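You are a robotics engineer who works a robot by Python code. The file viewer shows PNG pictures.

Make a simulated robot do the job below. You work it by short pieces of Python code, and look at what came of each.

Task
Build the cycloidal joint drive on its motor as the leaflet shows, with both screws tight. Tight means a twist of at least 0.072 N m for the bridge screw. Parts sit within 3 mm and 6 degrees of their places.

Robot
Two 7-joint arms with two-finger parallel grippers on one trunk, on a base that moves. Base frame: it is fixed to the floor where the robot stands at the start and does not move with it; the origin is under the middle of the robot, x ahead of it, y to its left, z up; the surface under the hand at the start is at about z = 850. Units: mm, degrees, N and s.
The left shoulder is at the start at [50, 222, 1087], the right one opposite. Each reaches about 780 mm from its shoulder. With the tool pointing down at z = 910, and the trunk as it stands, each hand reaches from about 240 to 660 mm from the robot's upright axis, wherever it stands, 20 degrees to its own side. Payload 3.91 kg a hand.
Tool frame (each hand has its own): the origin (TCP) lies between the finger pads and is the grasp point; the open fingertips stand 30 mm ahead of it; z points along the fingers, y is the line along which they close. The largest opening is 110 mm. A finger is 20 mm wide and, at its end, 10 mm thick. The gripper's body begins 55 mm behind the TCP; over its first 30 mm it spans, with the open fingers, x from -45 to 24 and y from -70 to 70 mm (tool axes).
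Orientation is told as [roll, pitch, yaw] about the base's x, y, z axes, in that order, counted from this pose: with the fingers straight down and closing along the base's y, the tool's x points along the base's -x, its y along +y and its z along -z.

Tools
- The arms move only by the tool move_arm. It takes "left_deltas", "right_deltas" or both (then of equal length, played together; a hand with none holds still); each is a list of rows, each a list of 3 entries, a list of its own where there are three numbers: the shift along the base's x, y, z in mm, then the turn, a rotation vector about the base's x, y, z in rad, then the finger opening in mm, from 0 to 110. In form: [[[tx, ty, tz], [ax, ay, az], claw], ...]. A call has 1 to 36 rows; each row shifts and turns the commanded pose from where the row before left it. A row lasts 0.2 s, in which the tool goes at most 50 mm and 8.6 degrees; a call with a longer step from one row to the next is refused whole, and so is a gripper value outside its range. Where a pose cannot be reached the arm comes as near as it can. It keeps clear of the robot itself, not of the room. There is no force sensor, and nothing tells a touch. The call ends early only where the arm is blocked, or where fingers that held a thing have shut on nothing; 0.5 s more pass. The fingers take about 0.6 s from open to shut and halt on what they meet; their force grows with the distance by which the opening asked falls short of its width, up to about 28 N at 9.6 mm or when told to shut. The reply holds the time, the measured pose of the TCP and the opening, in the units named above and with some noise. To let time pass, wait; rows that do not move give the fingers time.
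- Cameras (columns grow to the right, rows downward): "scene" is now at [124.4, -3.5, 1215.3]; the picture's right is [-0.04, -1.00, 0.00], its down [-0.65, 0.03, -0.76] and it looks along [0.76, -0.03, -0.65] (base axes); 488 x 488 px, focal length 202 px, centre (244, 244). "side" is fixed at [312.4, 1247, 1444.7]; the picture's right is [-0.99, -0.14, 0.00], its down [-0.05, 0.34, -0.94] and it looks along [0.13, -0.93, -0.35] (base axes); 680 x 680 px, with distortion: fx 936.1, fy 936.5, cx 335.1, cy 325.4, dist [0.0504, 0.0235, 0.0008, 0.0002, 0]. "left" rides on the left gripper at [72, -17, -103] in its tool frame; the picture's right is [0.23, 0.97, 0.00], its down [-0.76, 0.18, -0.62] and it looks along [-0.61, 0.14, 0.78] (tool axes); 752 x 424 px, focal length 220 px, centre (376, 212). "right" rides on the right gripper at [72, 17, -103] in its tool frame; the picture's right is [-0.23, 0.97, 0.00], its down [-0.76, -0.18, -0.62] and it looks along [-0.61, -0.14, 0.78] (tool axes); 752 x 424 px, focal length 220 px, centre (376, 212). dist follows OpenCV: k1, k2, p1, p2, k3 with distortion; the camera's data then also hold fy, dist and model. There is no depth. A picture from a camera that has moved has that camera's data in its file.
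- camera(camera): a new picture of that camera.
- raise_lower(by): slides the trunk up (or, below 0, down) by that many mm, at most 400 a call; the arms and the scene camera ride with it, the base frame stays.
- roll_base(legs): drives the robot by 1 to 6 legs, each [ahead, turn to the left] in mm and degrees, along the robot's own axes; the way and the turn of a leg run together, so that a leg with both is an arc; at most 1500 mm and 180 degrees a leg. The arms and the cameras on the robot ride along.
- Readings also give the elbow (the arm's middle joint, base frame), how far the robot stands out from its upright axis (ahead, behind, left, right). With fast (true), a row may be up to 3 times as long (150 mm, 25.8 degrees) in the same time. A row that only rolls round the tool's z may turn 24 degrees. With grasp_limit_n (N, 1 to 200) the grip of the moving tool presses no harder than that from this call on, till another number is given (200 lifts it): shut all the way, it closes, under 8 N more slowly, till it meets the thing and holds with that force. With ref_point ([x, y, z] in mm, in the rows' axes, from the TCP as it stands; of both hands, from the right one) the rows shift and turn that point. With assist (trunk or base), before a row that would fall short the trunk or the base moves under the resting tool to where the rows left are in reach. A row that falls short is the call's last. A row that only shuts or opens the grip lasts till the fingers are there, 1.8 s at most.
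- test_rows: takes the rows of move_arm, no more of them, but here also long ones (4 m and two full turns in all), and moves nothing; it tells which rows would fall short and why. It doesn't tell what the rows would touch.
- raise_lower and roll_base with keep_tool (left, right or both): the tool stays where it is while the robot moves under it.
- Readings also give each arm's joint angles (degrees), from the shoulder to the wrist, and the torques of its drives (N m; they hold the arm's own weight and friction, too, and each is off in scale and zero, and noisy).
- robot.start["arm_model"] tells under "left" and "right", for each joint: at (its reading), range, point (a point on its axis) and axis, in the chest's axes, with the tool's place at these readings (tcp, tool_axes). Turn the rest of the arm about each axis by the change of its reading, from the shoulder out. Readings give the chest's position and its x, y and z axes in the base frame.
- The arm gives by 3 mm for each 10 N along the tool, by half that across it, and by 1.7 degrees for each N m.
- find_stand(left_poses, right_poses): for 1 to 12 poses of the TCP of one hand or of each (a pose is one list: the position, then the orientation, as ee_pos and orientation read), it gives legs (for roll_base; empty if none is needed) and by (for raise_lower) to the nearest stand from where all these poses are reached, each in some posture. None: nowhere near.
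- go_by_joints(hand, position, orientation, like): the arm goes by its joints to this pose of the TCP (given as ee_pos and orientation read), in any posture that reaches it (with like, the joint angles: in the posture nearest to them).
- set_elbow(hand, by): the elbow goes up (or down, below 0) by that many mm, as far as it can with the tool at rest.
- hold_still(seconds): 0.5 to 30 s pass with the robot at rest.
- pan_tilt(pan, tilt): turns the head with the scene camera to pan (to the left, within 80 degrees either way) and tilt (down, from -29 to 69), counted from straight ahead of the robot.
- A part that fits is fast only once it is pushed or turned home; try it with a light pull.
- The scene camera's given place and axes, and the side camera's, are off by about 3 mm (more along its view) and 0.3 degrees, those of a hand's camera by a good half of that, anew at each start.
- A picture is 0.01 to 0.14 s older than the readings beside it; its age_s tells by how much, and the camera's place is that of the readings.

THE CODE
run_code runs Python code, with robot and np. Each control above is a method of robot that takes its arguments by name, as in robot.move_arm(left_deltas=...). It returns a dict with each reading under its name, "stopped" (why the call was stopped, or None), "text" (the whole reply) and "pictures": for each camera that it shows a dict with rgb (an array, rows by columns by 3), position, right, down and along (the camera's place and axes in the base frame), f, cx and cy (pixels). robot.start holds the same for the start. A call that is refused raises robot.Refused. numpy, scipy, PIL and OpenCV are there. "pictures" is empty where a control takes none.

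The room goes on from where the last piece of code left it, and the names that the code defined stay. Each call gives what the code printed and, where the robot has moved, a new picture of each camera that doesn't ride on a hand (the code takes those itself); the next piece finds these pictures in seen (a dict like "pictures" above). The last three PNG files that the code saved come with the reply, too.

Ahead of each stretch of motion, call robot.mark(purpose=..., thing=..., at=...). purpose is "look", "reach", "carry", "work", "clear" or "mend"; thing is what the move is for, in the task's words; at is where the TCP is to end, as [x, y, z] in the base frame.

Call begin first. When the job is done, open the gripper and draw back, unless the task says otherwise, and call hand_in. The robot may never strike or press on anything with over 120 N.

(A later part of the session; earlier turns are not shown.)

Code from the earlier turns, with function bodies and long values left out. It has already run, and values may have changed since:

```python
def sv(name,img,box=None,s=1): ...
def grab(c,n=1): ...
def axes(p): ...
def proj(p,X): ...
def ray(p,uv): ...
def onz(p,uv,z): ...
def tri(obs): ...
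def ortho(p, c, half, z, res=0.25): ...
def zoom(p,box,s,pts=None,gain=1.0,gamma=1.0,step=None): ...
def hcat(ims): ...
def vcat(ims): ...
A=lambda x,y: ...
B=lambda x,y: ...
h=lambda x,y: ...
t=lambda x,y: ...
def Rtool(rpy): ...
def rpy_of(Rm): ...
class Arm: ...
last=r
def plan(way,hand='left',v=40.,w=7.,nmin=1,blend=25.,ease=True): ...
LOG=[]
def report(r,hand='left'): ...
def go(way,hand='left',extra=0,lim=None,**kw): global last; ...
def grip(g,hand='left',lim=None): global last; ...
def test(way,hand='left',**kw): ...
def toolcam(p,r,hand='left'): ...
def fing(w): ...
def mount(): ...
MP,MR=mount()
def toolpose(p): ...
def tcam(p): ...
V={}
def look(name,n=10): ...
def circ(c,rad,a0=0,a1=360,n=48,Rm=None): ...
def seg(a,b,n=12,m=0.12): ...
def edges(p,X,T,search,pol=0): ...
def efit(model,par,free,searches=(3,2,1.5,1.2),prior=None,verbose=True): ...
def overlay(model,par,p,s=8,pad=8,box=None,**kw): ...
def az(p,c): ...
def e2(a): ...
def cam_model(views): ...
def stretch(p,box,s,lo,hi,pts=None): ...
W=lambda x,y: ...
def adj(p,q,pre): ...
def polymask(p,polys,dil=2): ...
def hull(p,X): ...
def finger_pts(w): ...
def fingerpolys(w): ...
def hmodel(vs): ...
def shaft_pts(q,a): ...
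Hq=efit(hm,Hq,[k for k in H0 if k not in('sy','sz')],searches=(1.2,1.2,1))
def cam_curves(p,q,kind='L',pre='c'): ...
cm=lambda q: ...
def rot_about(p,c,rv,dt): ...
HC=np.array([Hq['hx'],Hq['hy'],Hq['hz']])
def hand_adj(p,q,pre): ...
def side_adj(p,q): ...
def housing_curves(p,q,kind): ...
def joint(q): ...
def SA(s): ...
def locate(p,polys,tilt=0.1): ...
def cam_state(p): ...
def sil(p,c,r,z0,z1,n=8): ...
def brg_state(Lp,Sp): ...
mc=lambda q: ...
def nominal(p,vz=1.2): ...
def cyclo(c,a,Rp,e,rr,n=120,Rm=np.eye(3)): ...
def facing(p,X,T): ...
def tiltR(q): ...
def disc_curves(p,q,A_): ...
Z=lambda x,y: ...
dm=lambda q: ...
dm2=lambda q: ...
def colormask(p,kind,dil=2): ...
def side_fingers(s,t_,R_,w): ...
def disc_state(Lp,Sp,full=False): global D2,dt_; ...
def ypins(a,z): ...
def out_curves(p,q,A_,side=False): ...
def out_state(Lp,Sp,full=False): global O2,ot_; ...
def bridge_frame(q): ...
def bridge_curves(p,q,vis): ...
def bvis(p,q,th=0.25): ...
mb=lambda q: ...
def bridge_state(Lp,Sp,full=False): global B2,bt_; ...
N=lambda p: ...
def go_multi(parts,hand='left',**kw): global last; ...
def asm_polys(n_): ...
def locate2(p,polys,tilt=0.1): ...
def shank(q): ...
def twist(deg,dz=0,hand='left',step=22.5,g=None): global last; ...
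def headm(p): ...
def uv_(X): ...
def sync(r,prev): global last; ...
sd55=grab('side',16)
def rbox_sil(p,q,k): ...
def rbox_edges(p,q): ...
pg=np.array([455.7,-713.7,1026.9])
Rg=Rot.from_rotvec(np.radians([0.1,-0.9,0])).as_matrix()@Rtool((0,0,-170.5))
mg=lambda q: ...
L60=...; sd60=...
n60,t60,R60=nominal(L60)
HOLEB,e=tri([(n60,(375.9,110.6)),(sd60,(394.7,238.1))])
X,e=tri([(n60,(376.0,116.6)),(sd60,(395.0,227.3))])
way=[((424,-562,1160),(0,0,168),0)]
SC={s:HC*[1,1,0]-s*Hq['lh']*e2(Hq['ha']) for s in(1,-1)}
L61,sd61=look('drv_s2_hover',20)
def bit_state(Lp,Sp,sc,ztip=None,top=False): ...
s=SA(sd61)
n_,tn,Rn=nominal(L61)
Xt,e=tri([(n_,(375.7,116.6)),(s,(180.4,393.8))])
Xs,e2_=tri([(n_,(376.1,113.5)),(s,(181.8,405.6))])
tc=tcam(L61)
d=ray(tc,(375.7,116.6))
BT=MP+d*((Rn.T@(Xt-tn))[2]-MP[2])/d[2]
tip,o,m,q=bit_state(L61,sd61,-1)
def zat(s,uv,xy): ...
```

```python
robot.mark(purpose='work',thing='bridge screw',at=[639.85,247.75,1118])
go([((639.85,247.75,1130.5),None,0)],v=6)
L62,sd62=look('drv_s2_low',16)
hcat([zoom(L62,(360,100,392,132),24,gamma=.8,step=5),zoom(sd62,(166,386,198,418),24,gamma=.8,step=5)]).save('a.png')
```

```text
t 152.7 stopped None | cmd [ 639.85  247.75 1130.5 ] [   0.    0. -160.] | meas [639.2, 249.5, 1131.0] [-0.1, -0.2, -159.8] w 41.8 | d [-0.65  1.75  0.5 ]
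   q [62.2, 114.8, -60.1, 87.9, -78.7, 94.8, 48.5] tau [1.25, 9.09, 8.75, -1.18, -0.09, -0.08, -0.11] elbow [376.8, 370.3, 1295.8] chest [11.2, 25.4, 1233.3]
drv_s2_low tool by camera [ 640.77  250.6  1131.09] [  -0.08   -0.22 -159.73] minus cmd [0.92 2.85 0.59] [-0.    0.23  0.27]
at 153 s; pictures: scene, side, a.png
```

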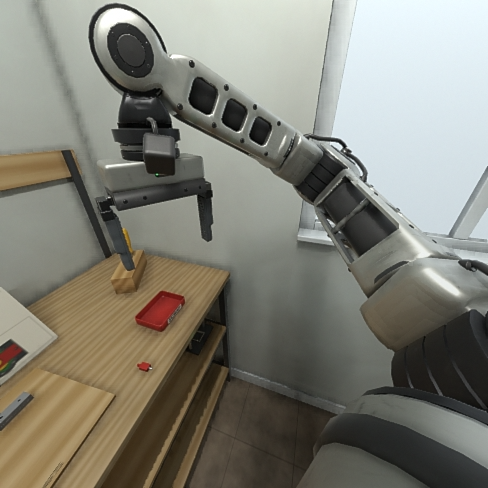

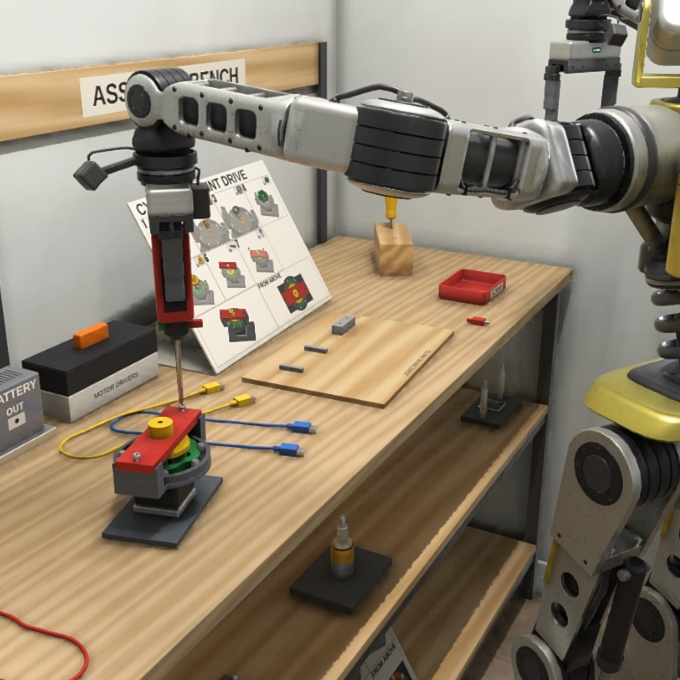

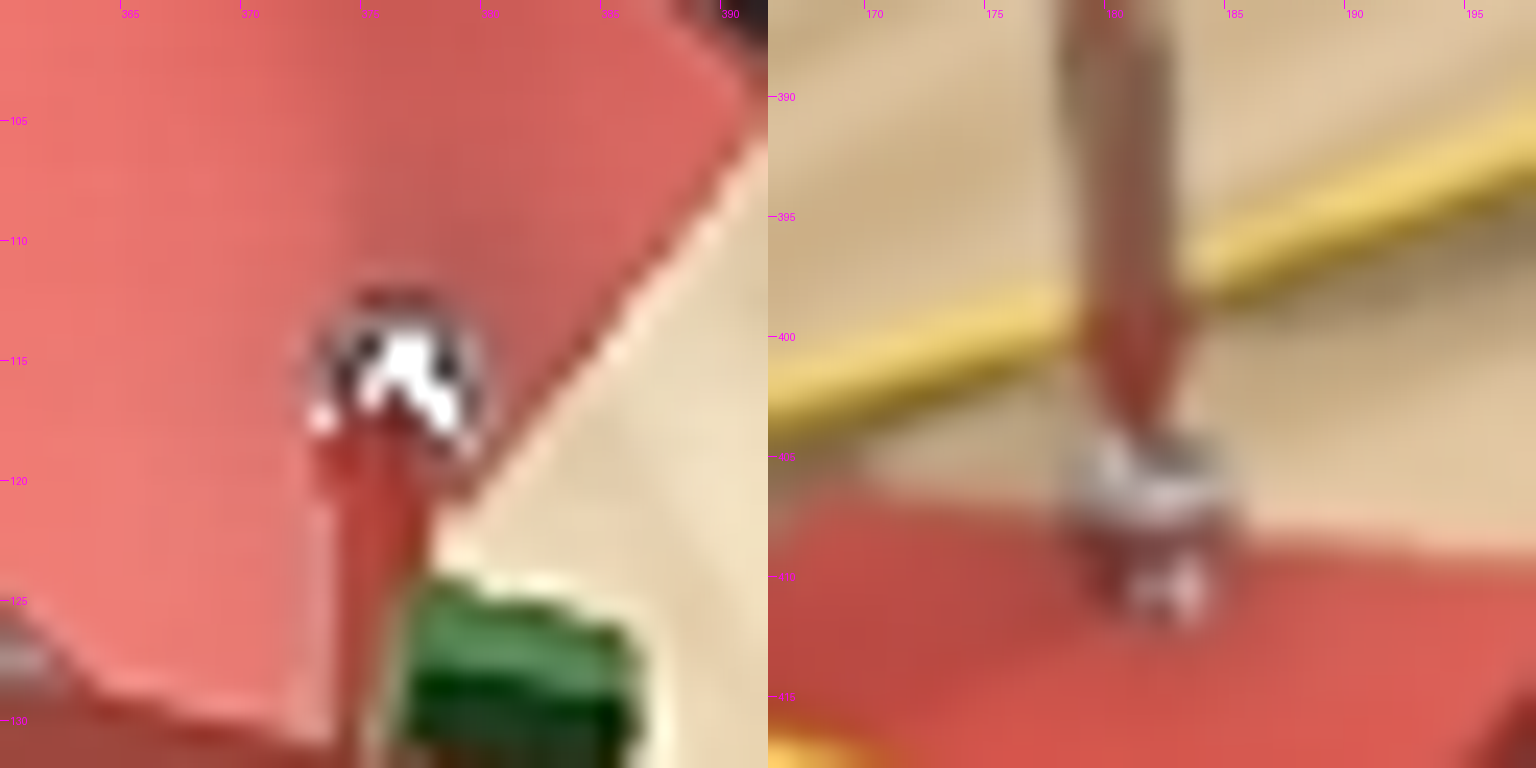

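```python
go([((639.85,246.75,1130),None,0),((639.85,246.75,1122.5),None,0)],v=2,blend=.3,extra=2)
L63,sd63=look('drv_s2_push',10)
hcat([zoom(L63,(360,100,392,132),24,gamma=.8,step=5),zoom(sd63,(166,386,198,418),24,gamma=.8,step=5)]).save('a.png')
```

```text
t 154.6 stopped None | cmd [ 639.85  246.75 1122.5 ] [   0.    0. -160.] | meas [638.0, 248.3, 1126.7] [0.0, 0.0, -159.8] w 41.8 | d [-1.85  1.55  4.2 ]
   q [64.1, 114.5, -61.9, 88.6, -79.7, 94.6, 49.1] tau [-0.39, 6.78, 6.38, -0.65, 0.02, -0.07, -0.08] elbow [375.3, 368.5, 1290.9] chest [10.7, 25.5, 1234.3]
drv_s2_push tool by camera [ 638.39  247.8  1126.05] [  -0.06   -0.01 -159.73] minus cmd [-1.46  1.05  3.55] [0.06 0.03 0.27]
at 164 s; pictures: scene, side, a.png
```

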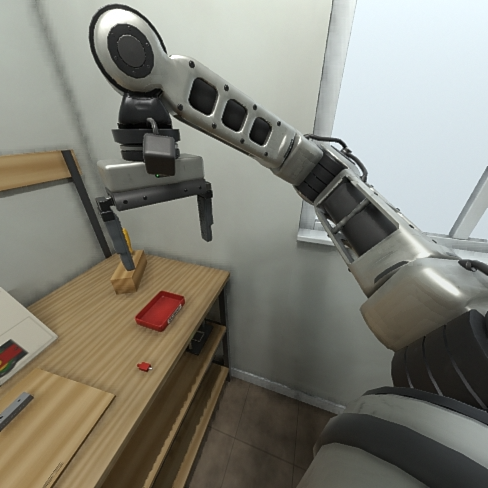

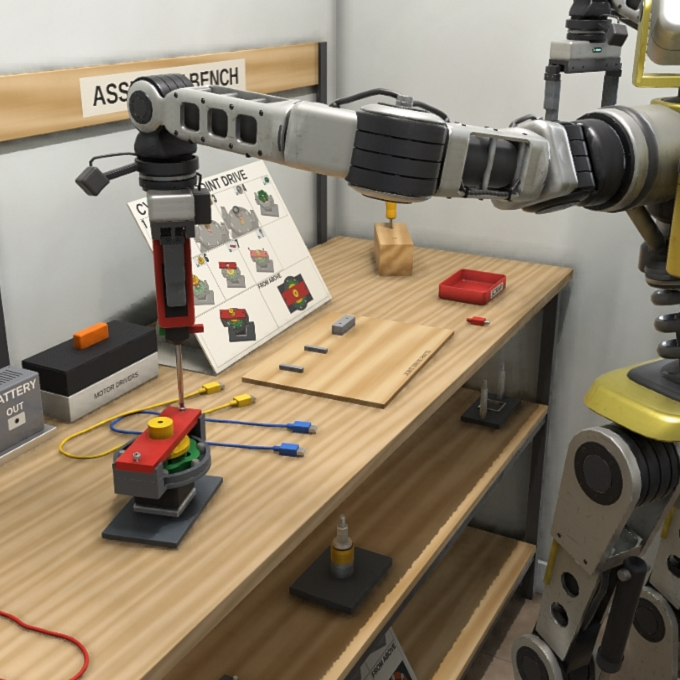

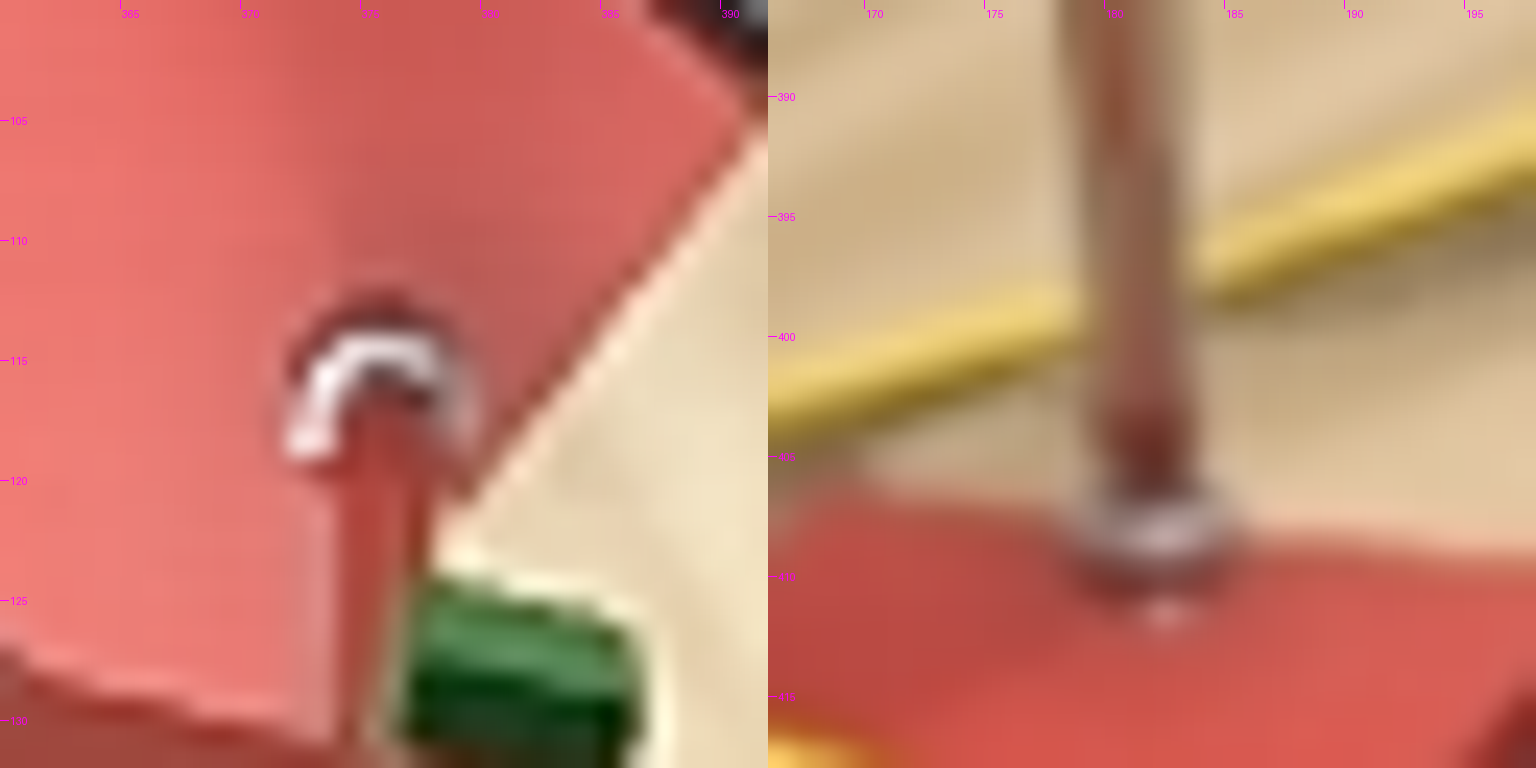

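```python
sA=grab('side',1)
go([((639.85,246.75,1118),None,0)],v=1,extra=6,ease=False)
seq=[];seqL=[]
for i in range(4):
    seq.append(grab('side',1));seqL.append(grab('left',1))
r=robot.hold_still(seconds=0.5);report(r);last=r
vcat([hcat([zoom(p,(172,396,192,416),18,gamma=.8,step=5) for p in [sA]+seq]),hcat([zoom(p,(366,106,386,126),18,gamma=.8,step=5) for p in seqL])]).save('a.png')
```

```text
t 166.0 stopped None | cmd [ 639.85  246.75 1118.  ] [   0.    0. -160.] | meas [637.8, 249.0, 1123.4] [0.0, 0.1, -158.3] w 41.8 | d [-2.05  2.25  5.4 ]
   q [64.1, 114.7, -62.5, 88.7, -79.6, 93.9, 50.5] tau [-1.59, 5.16, 5.2, 0.1, -0.12, 0.13, -0.98] elbow [375.6, 370.9, 1289.4] chest [10.3, 25.2, 1234.3]
t 166.6 stopped None | cmd [ 639.85  246.75 1118.  ] [   0.    0. -160.] | meas [637.8, 249.1, 1123.4] [0.0, -0.1, -158.7] w 41.8 | d [-2.05  2.35  5.4 ]
   q [64.1, 114.7, -62.5, 88.7, -79.5, 93.9, 50.0] tau [-0.8, 5.72, 5.21, 0.5, -0.03, -0.04, -0.78] elbow [375.6, 370.9, 1289.4] chest [10.3, 25.3, 1234.3]
at 167 s; pictures: scene, side, a.png
```

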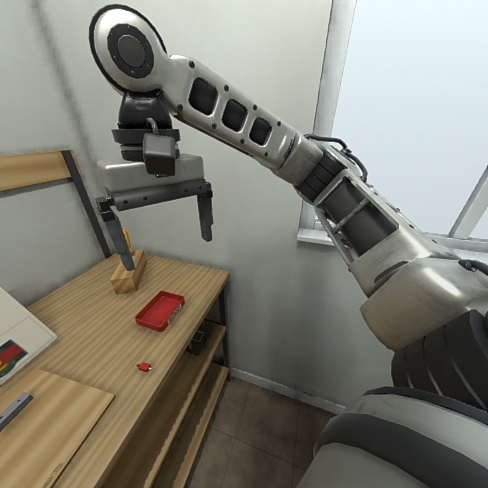

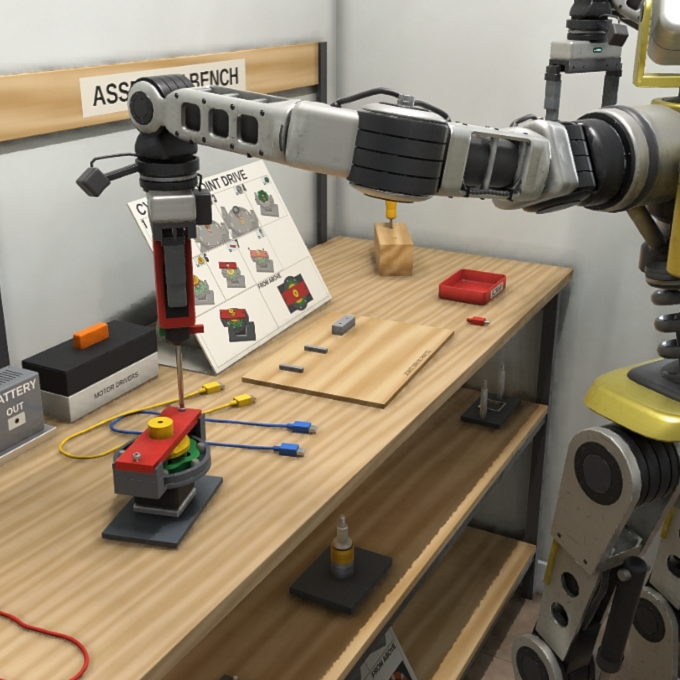

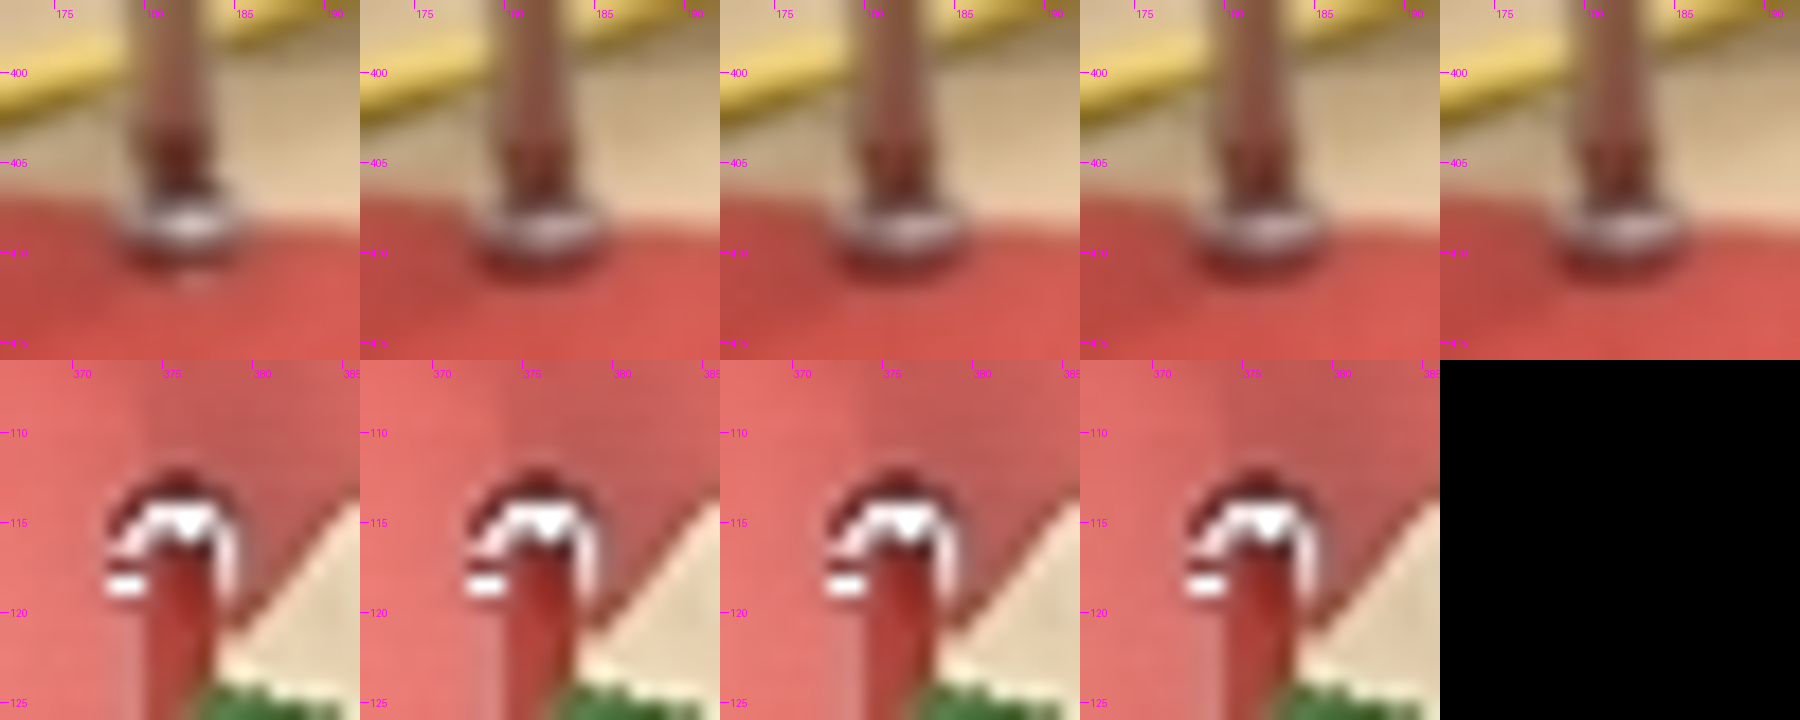

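```python
robot.mark(purpose='carry',thing='power screwdriver',at=[652.1,374.9,1132])
r_=go_multi([([((639.85,246.75,1132),None,0)],dict(v=7,ease=False)),
 ([((639.85,246.75,1158),None,0),((652.13,374.88,1158),None,0),((652.13,374.88,1132),None,0)],dict(v=28,blend=12))])
L64,sd64=look('drv_s1_low',12)
hcat([zoom(L64,(360,100,392,132),20,gamma=.8,step=5),zoom(sd64,(121,435,153,467),20,gamma=.8,step=5),zoom(sd64,(166,390,198,422),20,gamma=.8,step=5)]).save('a.png')
```

```text
t 169.4 stopped None | cmd [ 652.13  374.88 1132.  ] [   0.    0. -160.] | meas [651.2, 375.7, 1132.4] [-0.1, -0.2, -159.8] w 41.8 | d [-0.93  0.82  0.4 ]
   q [66.1, 117.5, -66.8, 67.3, -80.7, 95.9, 24.5] tau [-1.42, 9.85, 8.13, -0.65, -0.08, -0.03, -0.03] elbow [366.1, 376.7, 1292.1] chest [11.8, 26.5, 1235.1]
drv_s1_low tool by camera [ 651.04  376.05 1132.3 ] [  -0.06   -0.15 -159.67] minus cmd [-1.09  1.17  0.3 ] [0.   0.16 0.33]
at 169 s; pictures: scene, side, a.png
```

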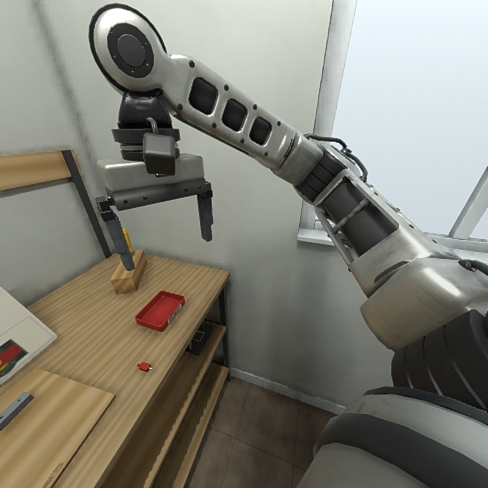

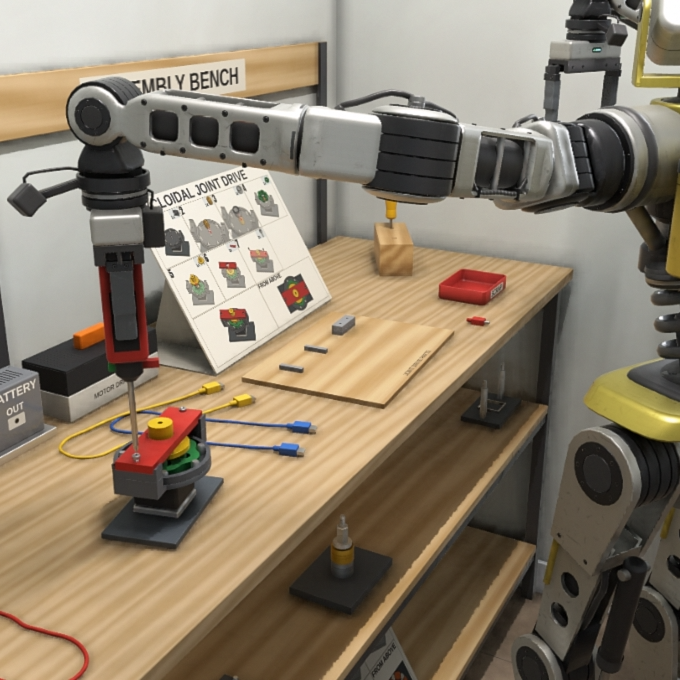

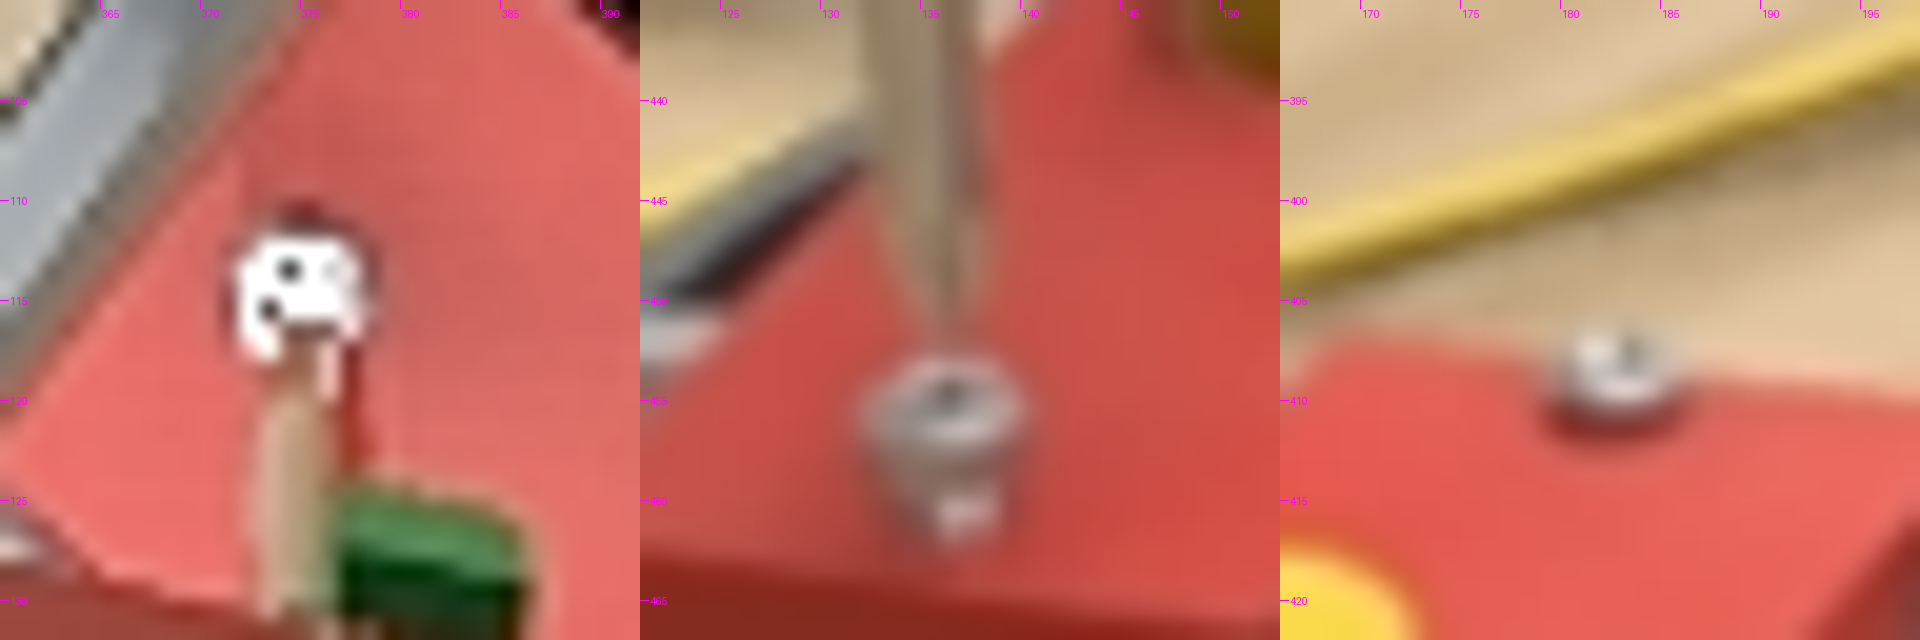

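```python
robot.mark(purpose='work',thing='bridge screw',at=[651.95,375.3,1118])
go([((651.95,375.3,1130),None,0),((651.95,375.3,1122.5),None,0)],v=2,blend=.3)
p=grab('left',1);s=grab('side',1)
sv(hcat([zoom(p,(345,85,405,145),10),zoom(s,(106,420,166,480),10),zoom(sd55,(106,420,166,480),10)]),'a.png')
```

```text
t 170.9 stopped None | cmd [ 651.95  375.3  1122.5 ] [   0.    0. -160.] | meas [650.3, 377.9, 1127.6] [-0.1, 0.2, -159.8] w 41.8 | d [-1.65  2.6   5.1 ]
   q [66.5, 117.8, -68.2, 67.8, -80.5, 94.6, 24.5] tau [-1.81, 6.82, 4.16, -0.09, 0.08, -0.01, -0.04] elbow [364.9, 374.3, 1291.0] chest [12.7, 26.0, 1233.5]
Traceback (most recent call last):
  File "code73", line 4, in <module>
    sv(hcat([zoom(p,(345,85,405,145),10),zoom(s,(106,420,166,480),10),zoom(sd55,(106,420,166,480),10)]),'a.png')
    ~~^^^^^^^^^^^^^^^^^^^^^^^^^^^^^^^^^^^^^^^^^^^^^^^^^^^^^^^^^^^^^^^^^^^^^^^^^^^^^^^^^^^^^^^^^^^^^^^^^^^^^^^^^^
  File "code1", line 12, in sv
    im=Image.fromarray(np.asarray(img).astype(np.uint8))
                       ~~~~~~~~~~~~~~~~~~~~~~^^^^^^^^^^
ValueError: invalid literal for int() with base 10: np.str_('a.png')
at 172 s; pictures: scene, side
```

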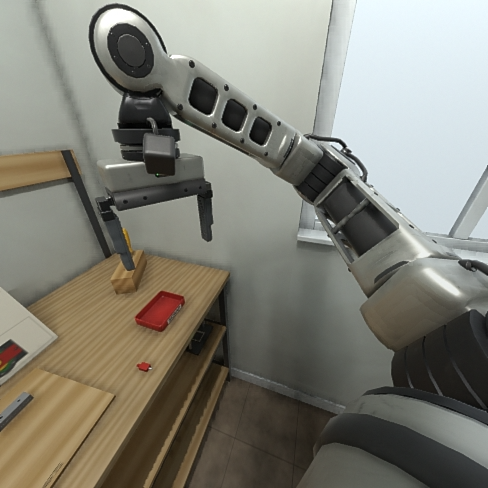

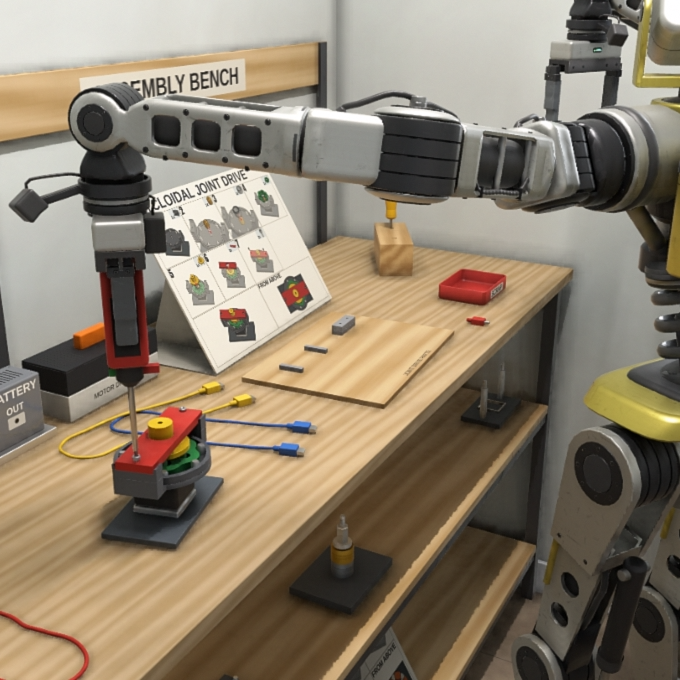

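```python
sv('a.png',hcat([zoom(p,(345,85,405,145),10),zoom(s,(106,420,166,480),10),zoom(sd55,(106,420,166,480),10)]))
for e in LOG[-8:]:
    print(e[0], e[2]['time_s'], e[2]['left_ee_pos'], e[2]['left_joint torques'])
```

```text
[ 455.7 -713.7 1026.9] 141.7 [453.5, -713.5, 1028.6] [10.16, 8.46, 5.75, 2.31, -0.07, -0.1, -0.01]
[ 455.1 -713.7 1116.9] 144.6 [453.9, -714.1, 1117.2] [11.59, 5.1, 5.95, 3.48, -0.04, -0.08, 0.0]
[ 424. -562. 1160.] 146.4 [421.3, -562.9, 1160.0] [5.44, 8.48, 8.5, -0.52, -0.13, 0.02, 0.0]
[ 640.4  248.7 1145. ] 151.6 [640.1, 249.7, 1146.6] [0.33, 9.46, 8.76, -0.97, -0.1, 0.01, -0.03]
[ 639.85  247.75 1130.5 ] 152.7 [639.2, 249.5, 1131.0] [1.25, 9.09, 8.75, -1.18, -0.09, -0.08, -0.11]
[ 639.85  246.75 1122.5 ] 154.6 [638.0, 248.3, 1126.7] [-0.39, 6.78, 6.38, -0.65, 0.02, -0.07, -0.08]
[ 639.85  246.75 1118.  ] 166.0 [637.8, 249.0, 1123.4] [-1.59, 5.16, 5.2, 0.1, -0.12, 0.13, -0.98]
[ 651.95  375.3  1122.5 ] 170.9 [650.3, 377.9, 1127.6] [-1.81, 6.82, 4.16, -0.09, 0.08, -0.01, -0.04]
at 172 s; pictures: a.png
```

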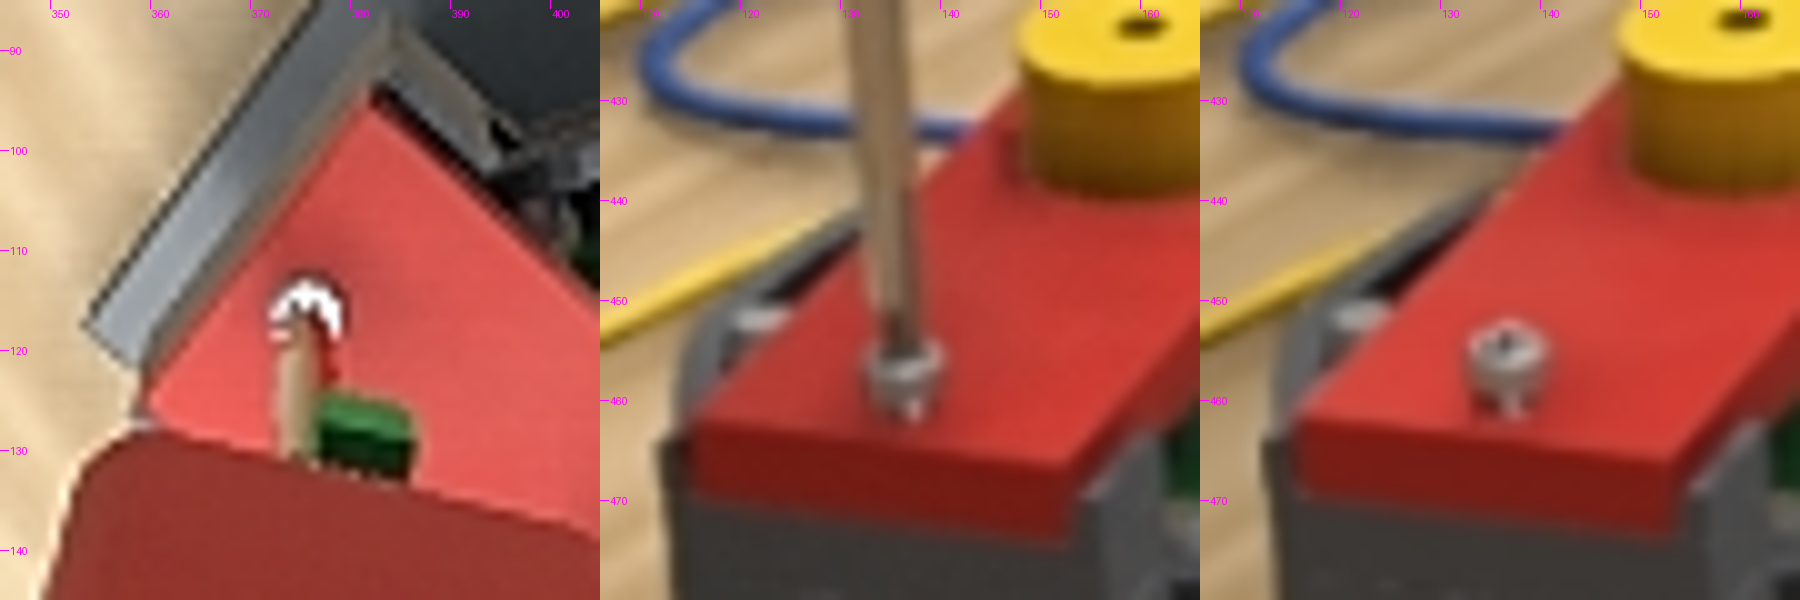

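```python
go([((651.95,375.3,1118),None,0)],v=1,extra=6)
p=grab('left',1);s=grab('side',1)
sv('a.png',hcat([zoom(p,(345,85,405,145),10),zoom(s,(106,420,166,480),10),zoom(sd55,(106,420,166,480),10)]))
```

```text
t 179.1 stopped None | cmd [ 651.95  375.3  1118.  ] [   0.    0. -160.] | meas [650.1, 376.8, 1123.6] [0.0, 0.1, -158.6] w 41.8 | d [-1.85  1.5   5.6 ]
   q [66.6, 117.7, -69.0, 67.7, -80.2, 94.0, 25.6] tau [-1.9, 5.2, 4.44, 0.22, -0.03, -0.01, -0.75] elbow [361.7, 378.5, 1288.6] chest [12.7, 25.9, 1233.4]
at 179 s; pictures: scene, side, a.png
```

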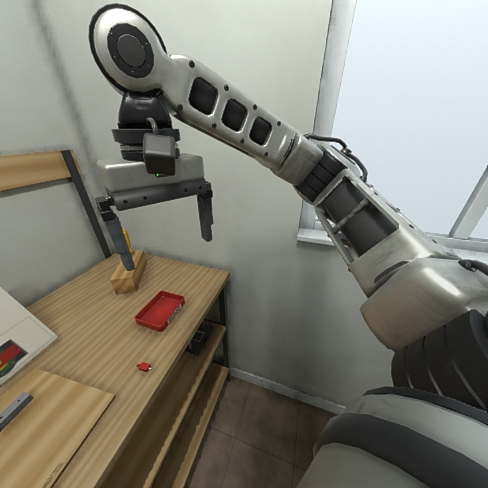

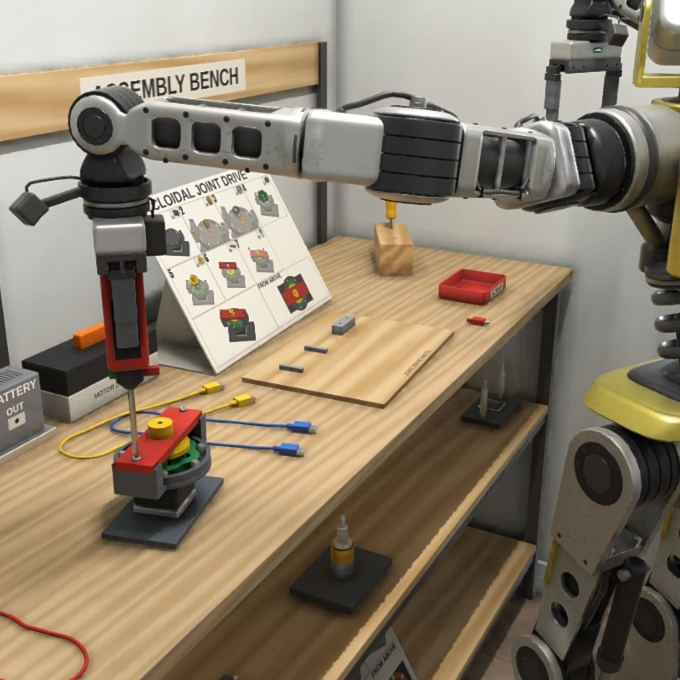

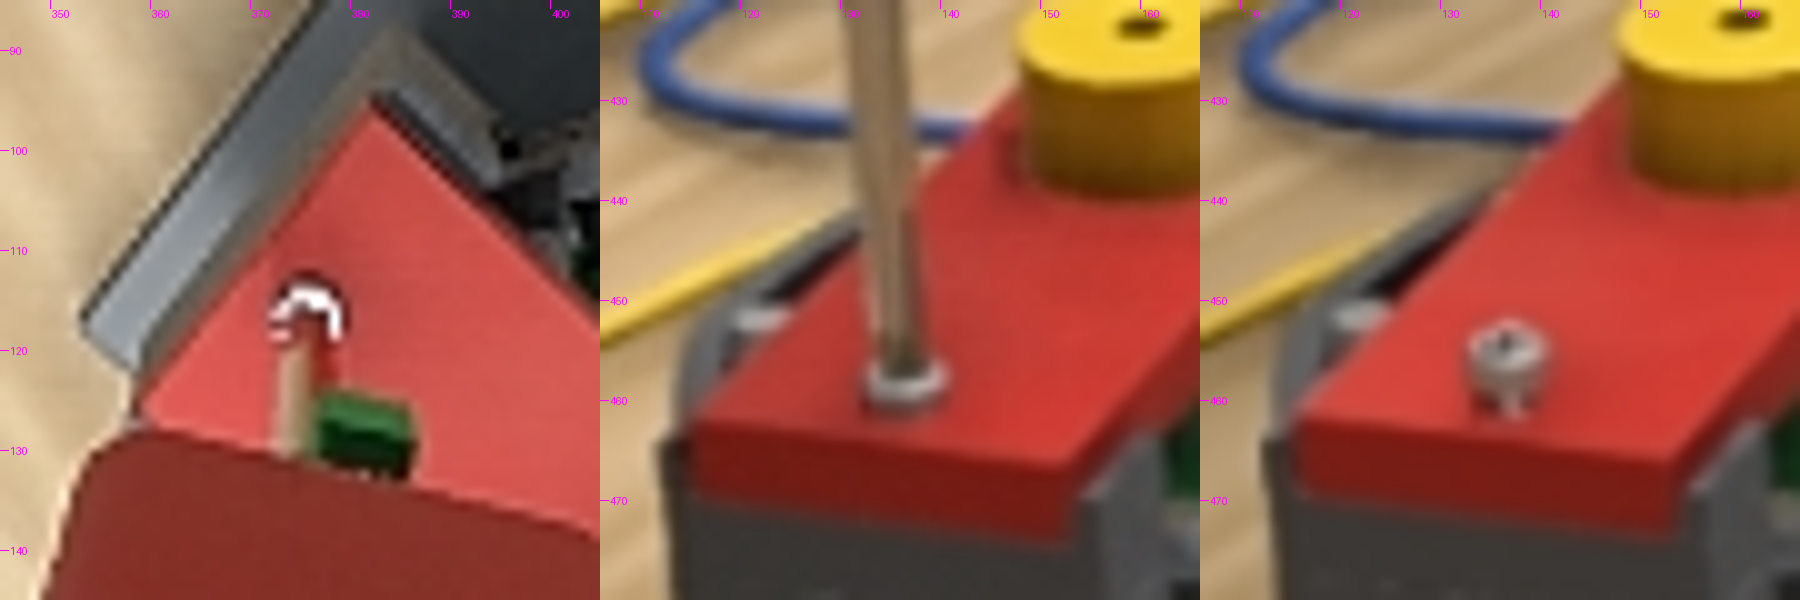

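```python
robot.mark(purpose='carry',thing='power screwdriver',at=[455,-714,1027])
r=go_multi([([((651.95,375.3,1134),None,0)],dict(v=6,ease=False)),
            ([((651.95,375.3,1172),None,0),((615,114,1165),(0,0,-134),0)],dict(v=35,blend=14))])
if r is not None:
    s=grab('side',8);sdT=s
    sv('a.png',hcat([zoom(s,(95,385,235,525),6),zoom(sd55,(95,385,235,525),6)]))
```

```text
t 182.3 stopped None | cmd [ 615.  114. 1165.] [   0.    0. -134.] | meas [614.0, 114.7, 1166.2] [-0.3, -0.3, -133.8] w 41.8 | d [-1.   0.7  1.2]
   q [52.5, 100.0, -35.6, 97.3, -81.1, 106.5, 99.6] tau [4.79, 10.86, 8.77, -0.58, -0.11, 0.04, -0.09] elbow [432.6, 323.2, 1271.5] chest [12.5, 26.4, 1234.0]
at 182 s; pictures: scene, side, a.png
```

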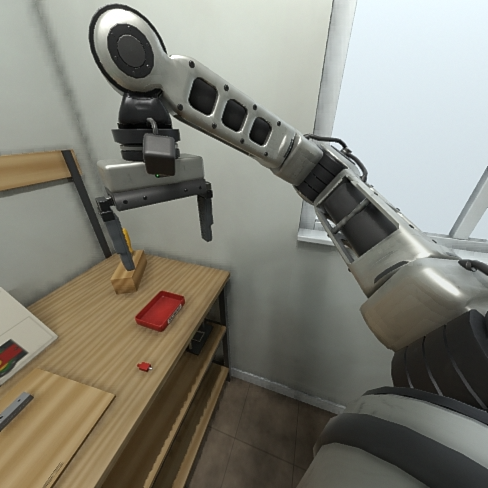

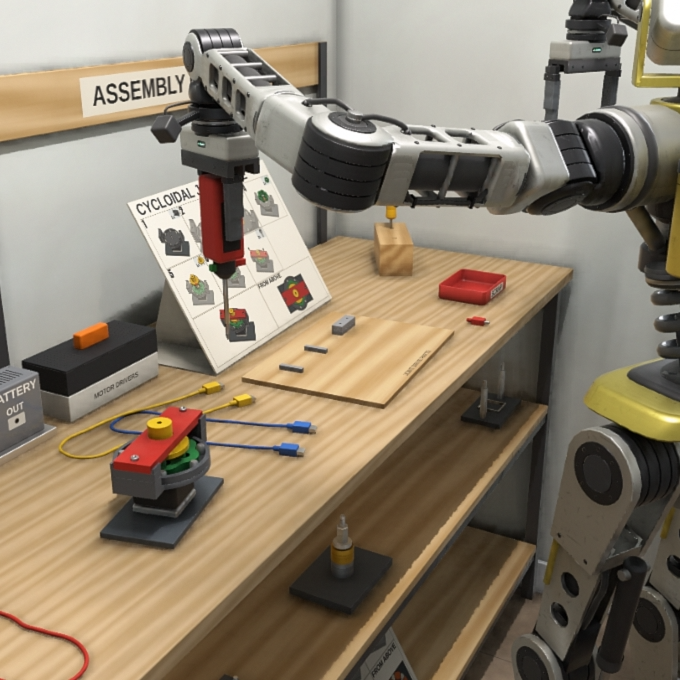

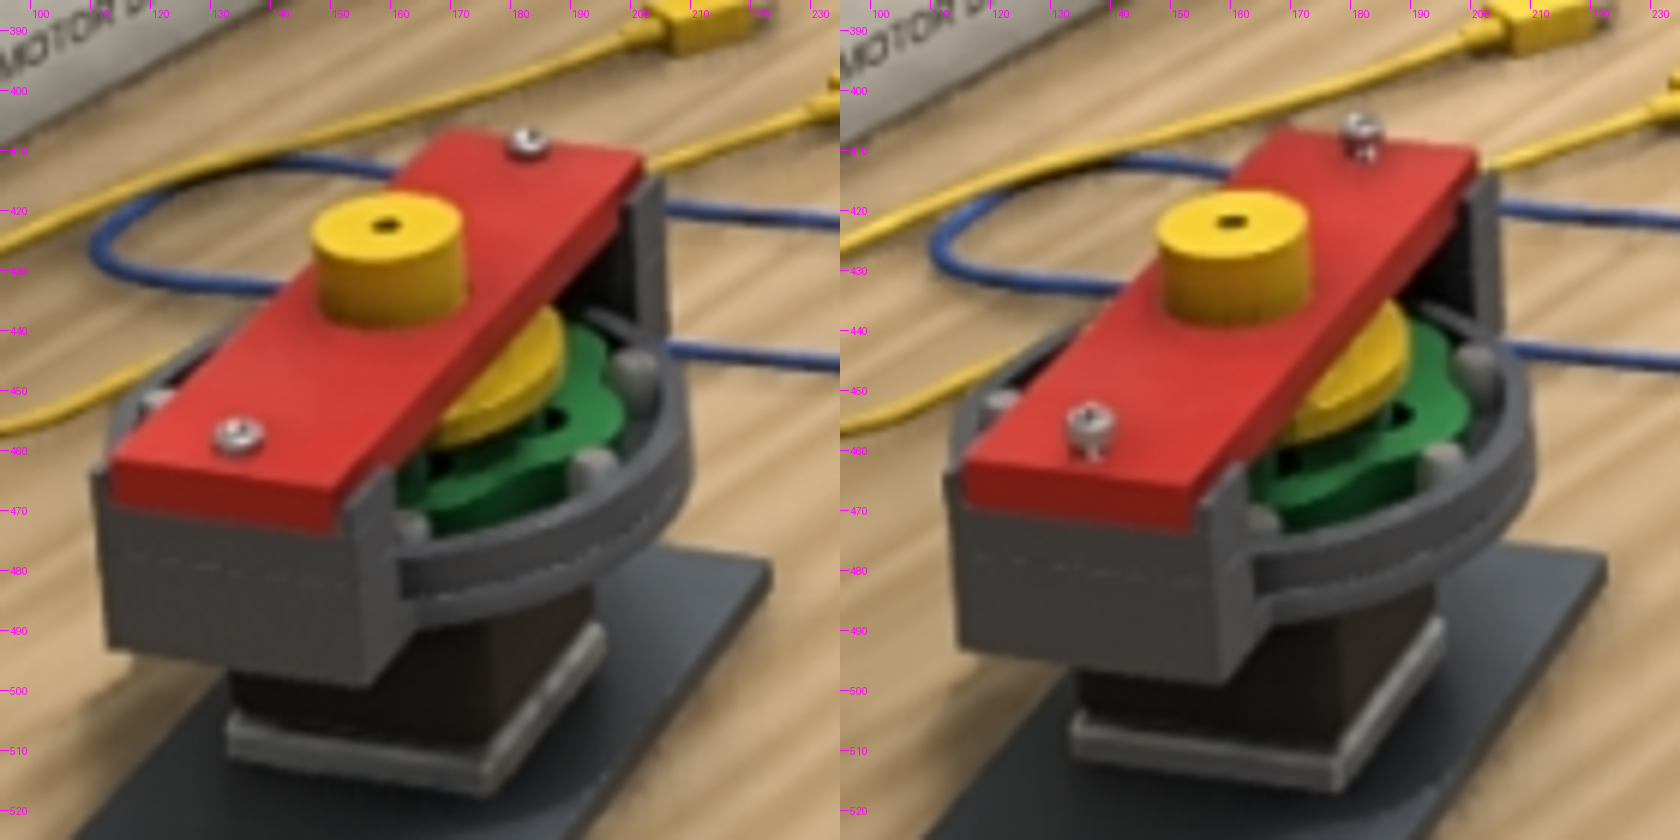

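```python
r=robot.roll_base(legs=[[130,-58]])
if r['stopped']: print(r['text'])
sync(r,last)
p,s=look('ret0',4)
sv('a.png',p['rgb'])
print(HOLEB, proj(p,HOLEB))
```

```text
time_s: 189.4
left_ee_pos: [494.0, -481.9, 1164.9]
left_orientation: [-0.2, -0.5, 176.5]
left_gripper_width: 41.8
left_joint angles: [52.5, 100.1, -35.6, 97.4, -81.0, 106.4, 99.5]
left_joint torques: [5.32, 11.37, 8.81, -0.56, -0.09, -0.06, -0.08]
left_elbow: [535.2, -212.4, 1275.0]
right_ee_pos: [-178.1, -423.2, 1246.2]
right_orientation: [0.0, 0.0, -101.4]
right_gripper_width: 109.8
right_joint angles: [105.4, 36.5, -69.3, 103.7, 111.0, -115.1, 74.2]
right_joint torques: [7.49, -0.6, 6.01, -1.92, -0.25, -0.07, -0.01]
right_elbow: [-396.0, -290.3, 1307.1]
trunk travel left (down, up): [-477.0, 6.0]
robot x, y, heading: [32.7, -81.5, -101.4]
stands out: [423.0, 293.0, 627.0, 452.0]
chest position: [35.8, -80.7, 1234.7]
chest axes: [[-0.1978, -0.9802, -0.0002], [0.9802, -0.1978, -0.0003], [0.0002, -0.0002, 1.0]]
head pan, tilt: [-39.9, 30.1]
stopped in leg 1: the robot was blocked (the scanner: something stands in the base's way); the commanded pose is now the measured one
t 189.4 stopped stopped in leg 1: the robot was blocked (the scanner: something stands in the base's way); the commanded pose is now the measured one | cmd [ 493.99 -482.11 1164.86] [  0.    0.  176.4] | meas [494.0, -481.9, 1164.9] [-0.2, -0.5, 176.5] w 41.8 | d [0.01 0.21 0.04]
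   q [52.5, 100.1, -35.6, 97.4, -81.0, 106.4, 99.5] tau [5.32, 11.37, 8.81, -0.56, -0.09, -0.06, -0.08] elbow [535.2, -212.4, 1275.0] chest [35.8, -80.7, 1234.7]
   base [32.7, -81.5, -101.4] trunk [-477.0, 6.0] right [-178.1, -423.2, 1246.2]
ret0 tool by camera [ 493.98 -482.33 1164.83] [ -0.09  -0.33 176.44] minus cmd [-0.01 -0.21 -0.04] [0.11 0.33 0.04]
[ 454.41 -713.95  917.44] [509.82 151.79]
at 189 s; pictures: scene, side, a.png
```

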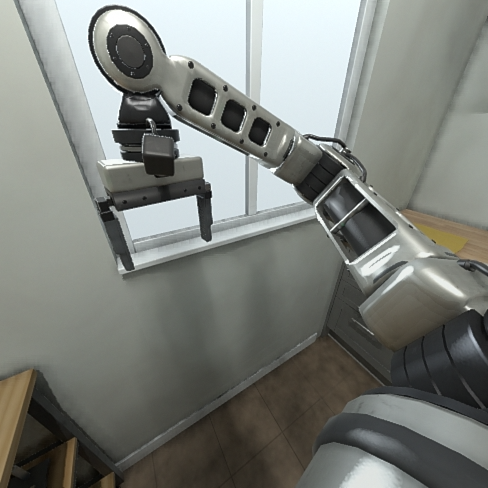

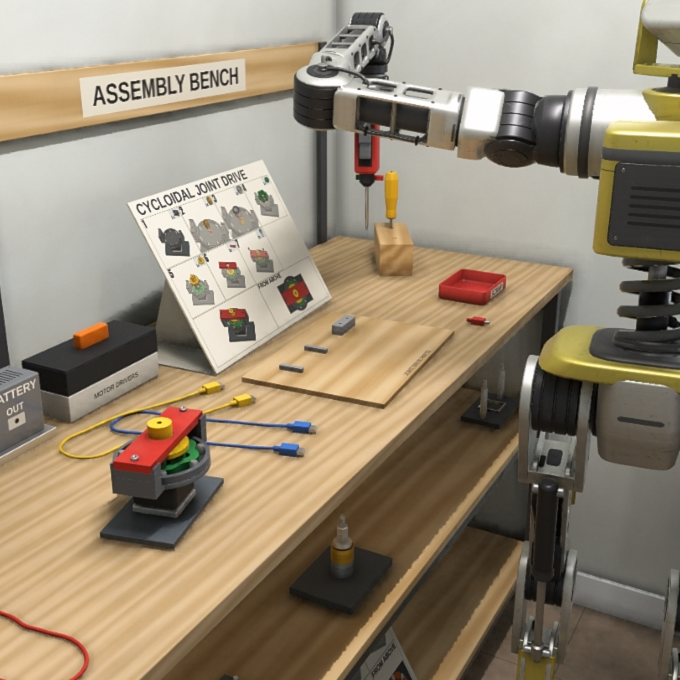

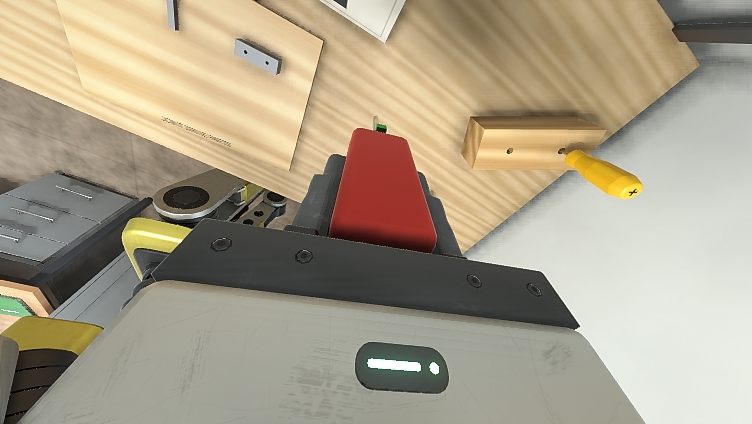

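```python
print(rpy_of(Rg),pg)
test([((455.1,-713.7,1125),Rg,0),((455.1,-713.7,1027),None,0)])
print(robot.find_stand(left_poses=[[455.1,-713.7,1125,0,0.9,-170.5],[455.1,-713.7,1027,0,0.9,-170.5]])['text'])
def shoulder(x,y,h):
    c,s_=np.cos(np.radians(h)),np.sin(np.radians(h))
    return np.array([x+50*c-222*s_,y+50*s_+222*c])
for b in [(31.6,-94.4,-110.1),(32.7,-81.5,-101.4),(32.7,-81.5,-110),(32.7,-81.5,-113),(32.7,-81.5,-115)]:
    print(b,np.linalg.norm(shoulder(*b)-np.array([455.1,-713.7])))
print([ (k,V[k]['cmd'],V[k]['t'],rpy_of(V[k]['R'])) for k in list(V)[-8:]])
```

```text
[   0.05    0.9  -170.5 ] [ 455.7 -713.7 1026.9]
11 every row is in reach
legs: [[0.0, -18.4], [237.2, 0.0], [0.0, 18.4]]
by: 0.0
(31.6, -94.4, -110.1) 547.710818902318
(32.7, -81.5, -101.4) 580.4580724306984
(32.7, -81.5, -110) 559.1806391677638
(32.7, -81.5, -113) 553.0634263456099
(32.7, -81.5, -115) 549.3956549544533
[('drv_pre', array([ 455.7, -713.7, 1026.9]), array([ 455.43, -713.56, 1028.52]), array([   0.01,    0.65, -170.37])), ('drv_grip', array([ 455.7, -713.7, 1026.9]), array([ 455.74, -713.47, 1028.51]), array([   0.03,    0.66, -170.39])), ('drv_out', array([ 455.1, -713.7, 1116.9]), array([ 454.32, -714.08, 1117.25]), array([  -0.08,    0.68, -170.45])), ('drv_s2_hover', array([ 640.4,  248.7, 1145. ]), array([ 639.81,  249.25, 1146.18]), array([  -0.1 ,   -0.14, -159.69])), ('drv_s2_low', array([ 639.85,  247.75, 1130.5 ]), array([ 640.77,  250.6 , 1131.09]), array([  -0.08,   -0.22, -159.73])), ('drv_s2_push', array([ 639.85,  246.75, 1122.5 ]), array([ 638.39,  247.8 , 1126.05]), array([  -0.06,   -0.01, -159.73])), ('drv_s1_low', array([ 652.13,  374.88, 1132.  ]), array([ 651.04,  376.05, 1132.3 ]), array([  -0.06,   -0.15, -159.67])), ('ret0', array([ 493.99, -482.11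, 1164.86]), array([ 493.98, -482.33, 1164.83]), array([ -0.09,  -0.33, 176.44]))]
at 189 s; pictures: scene, side
```

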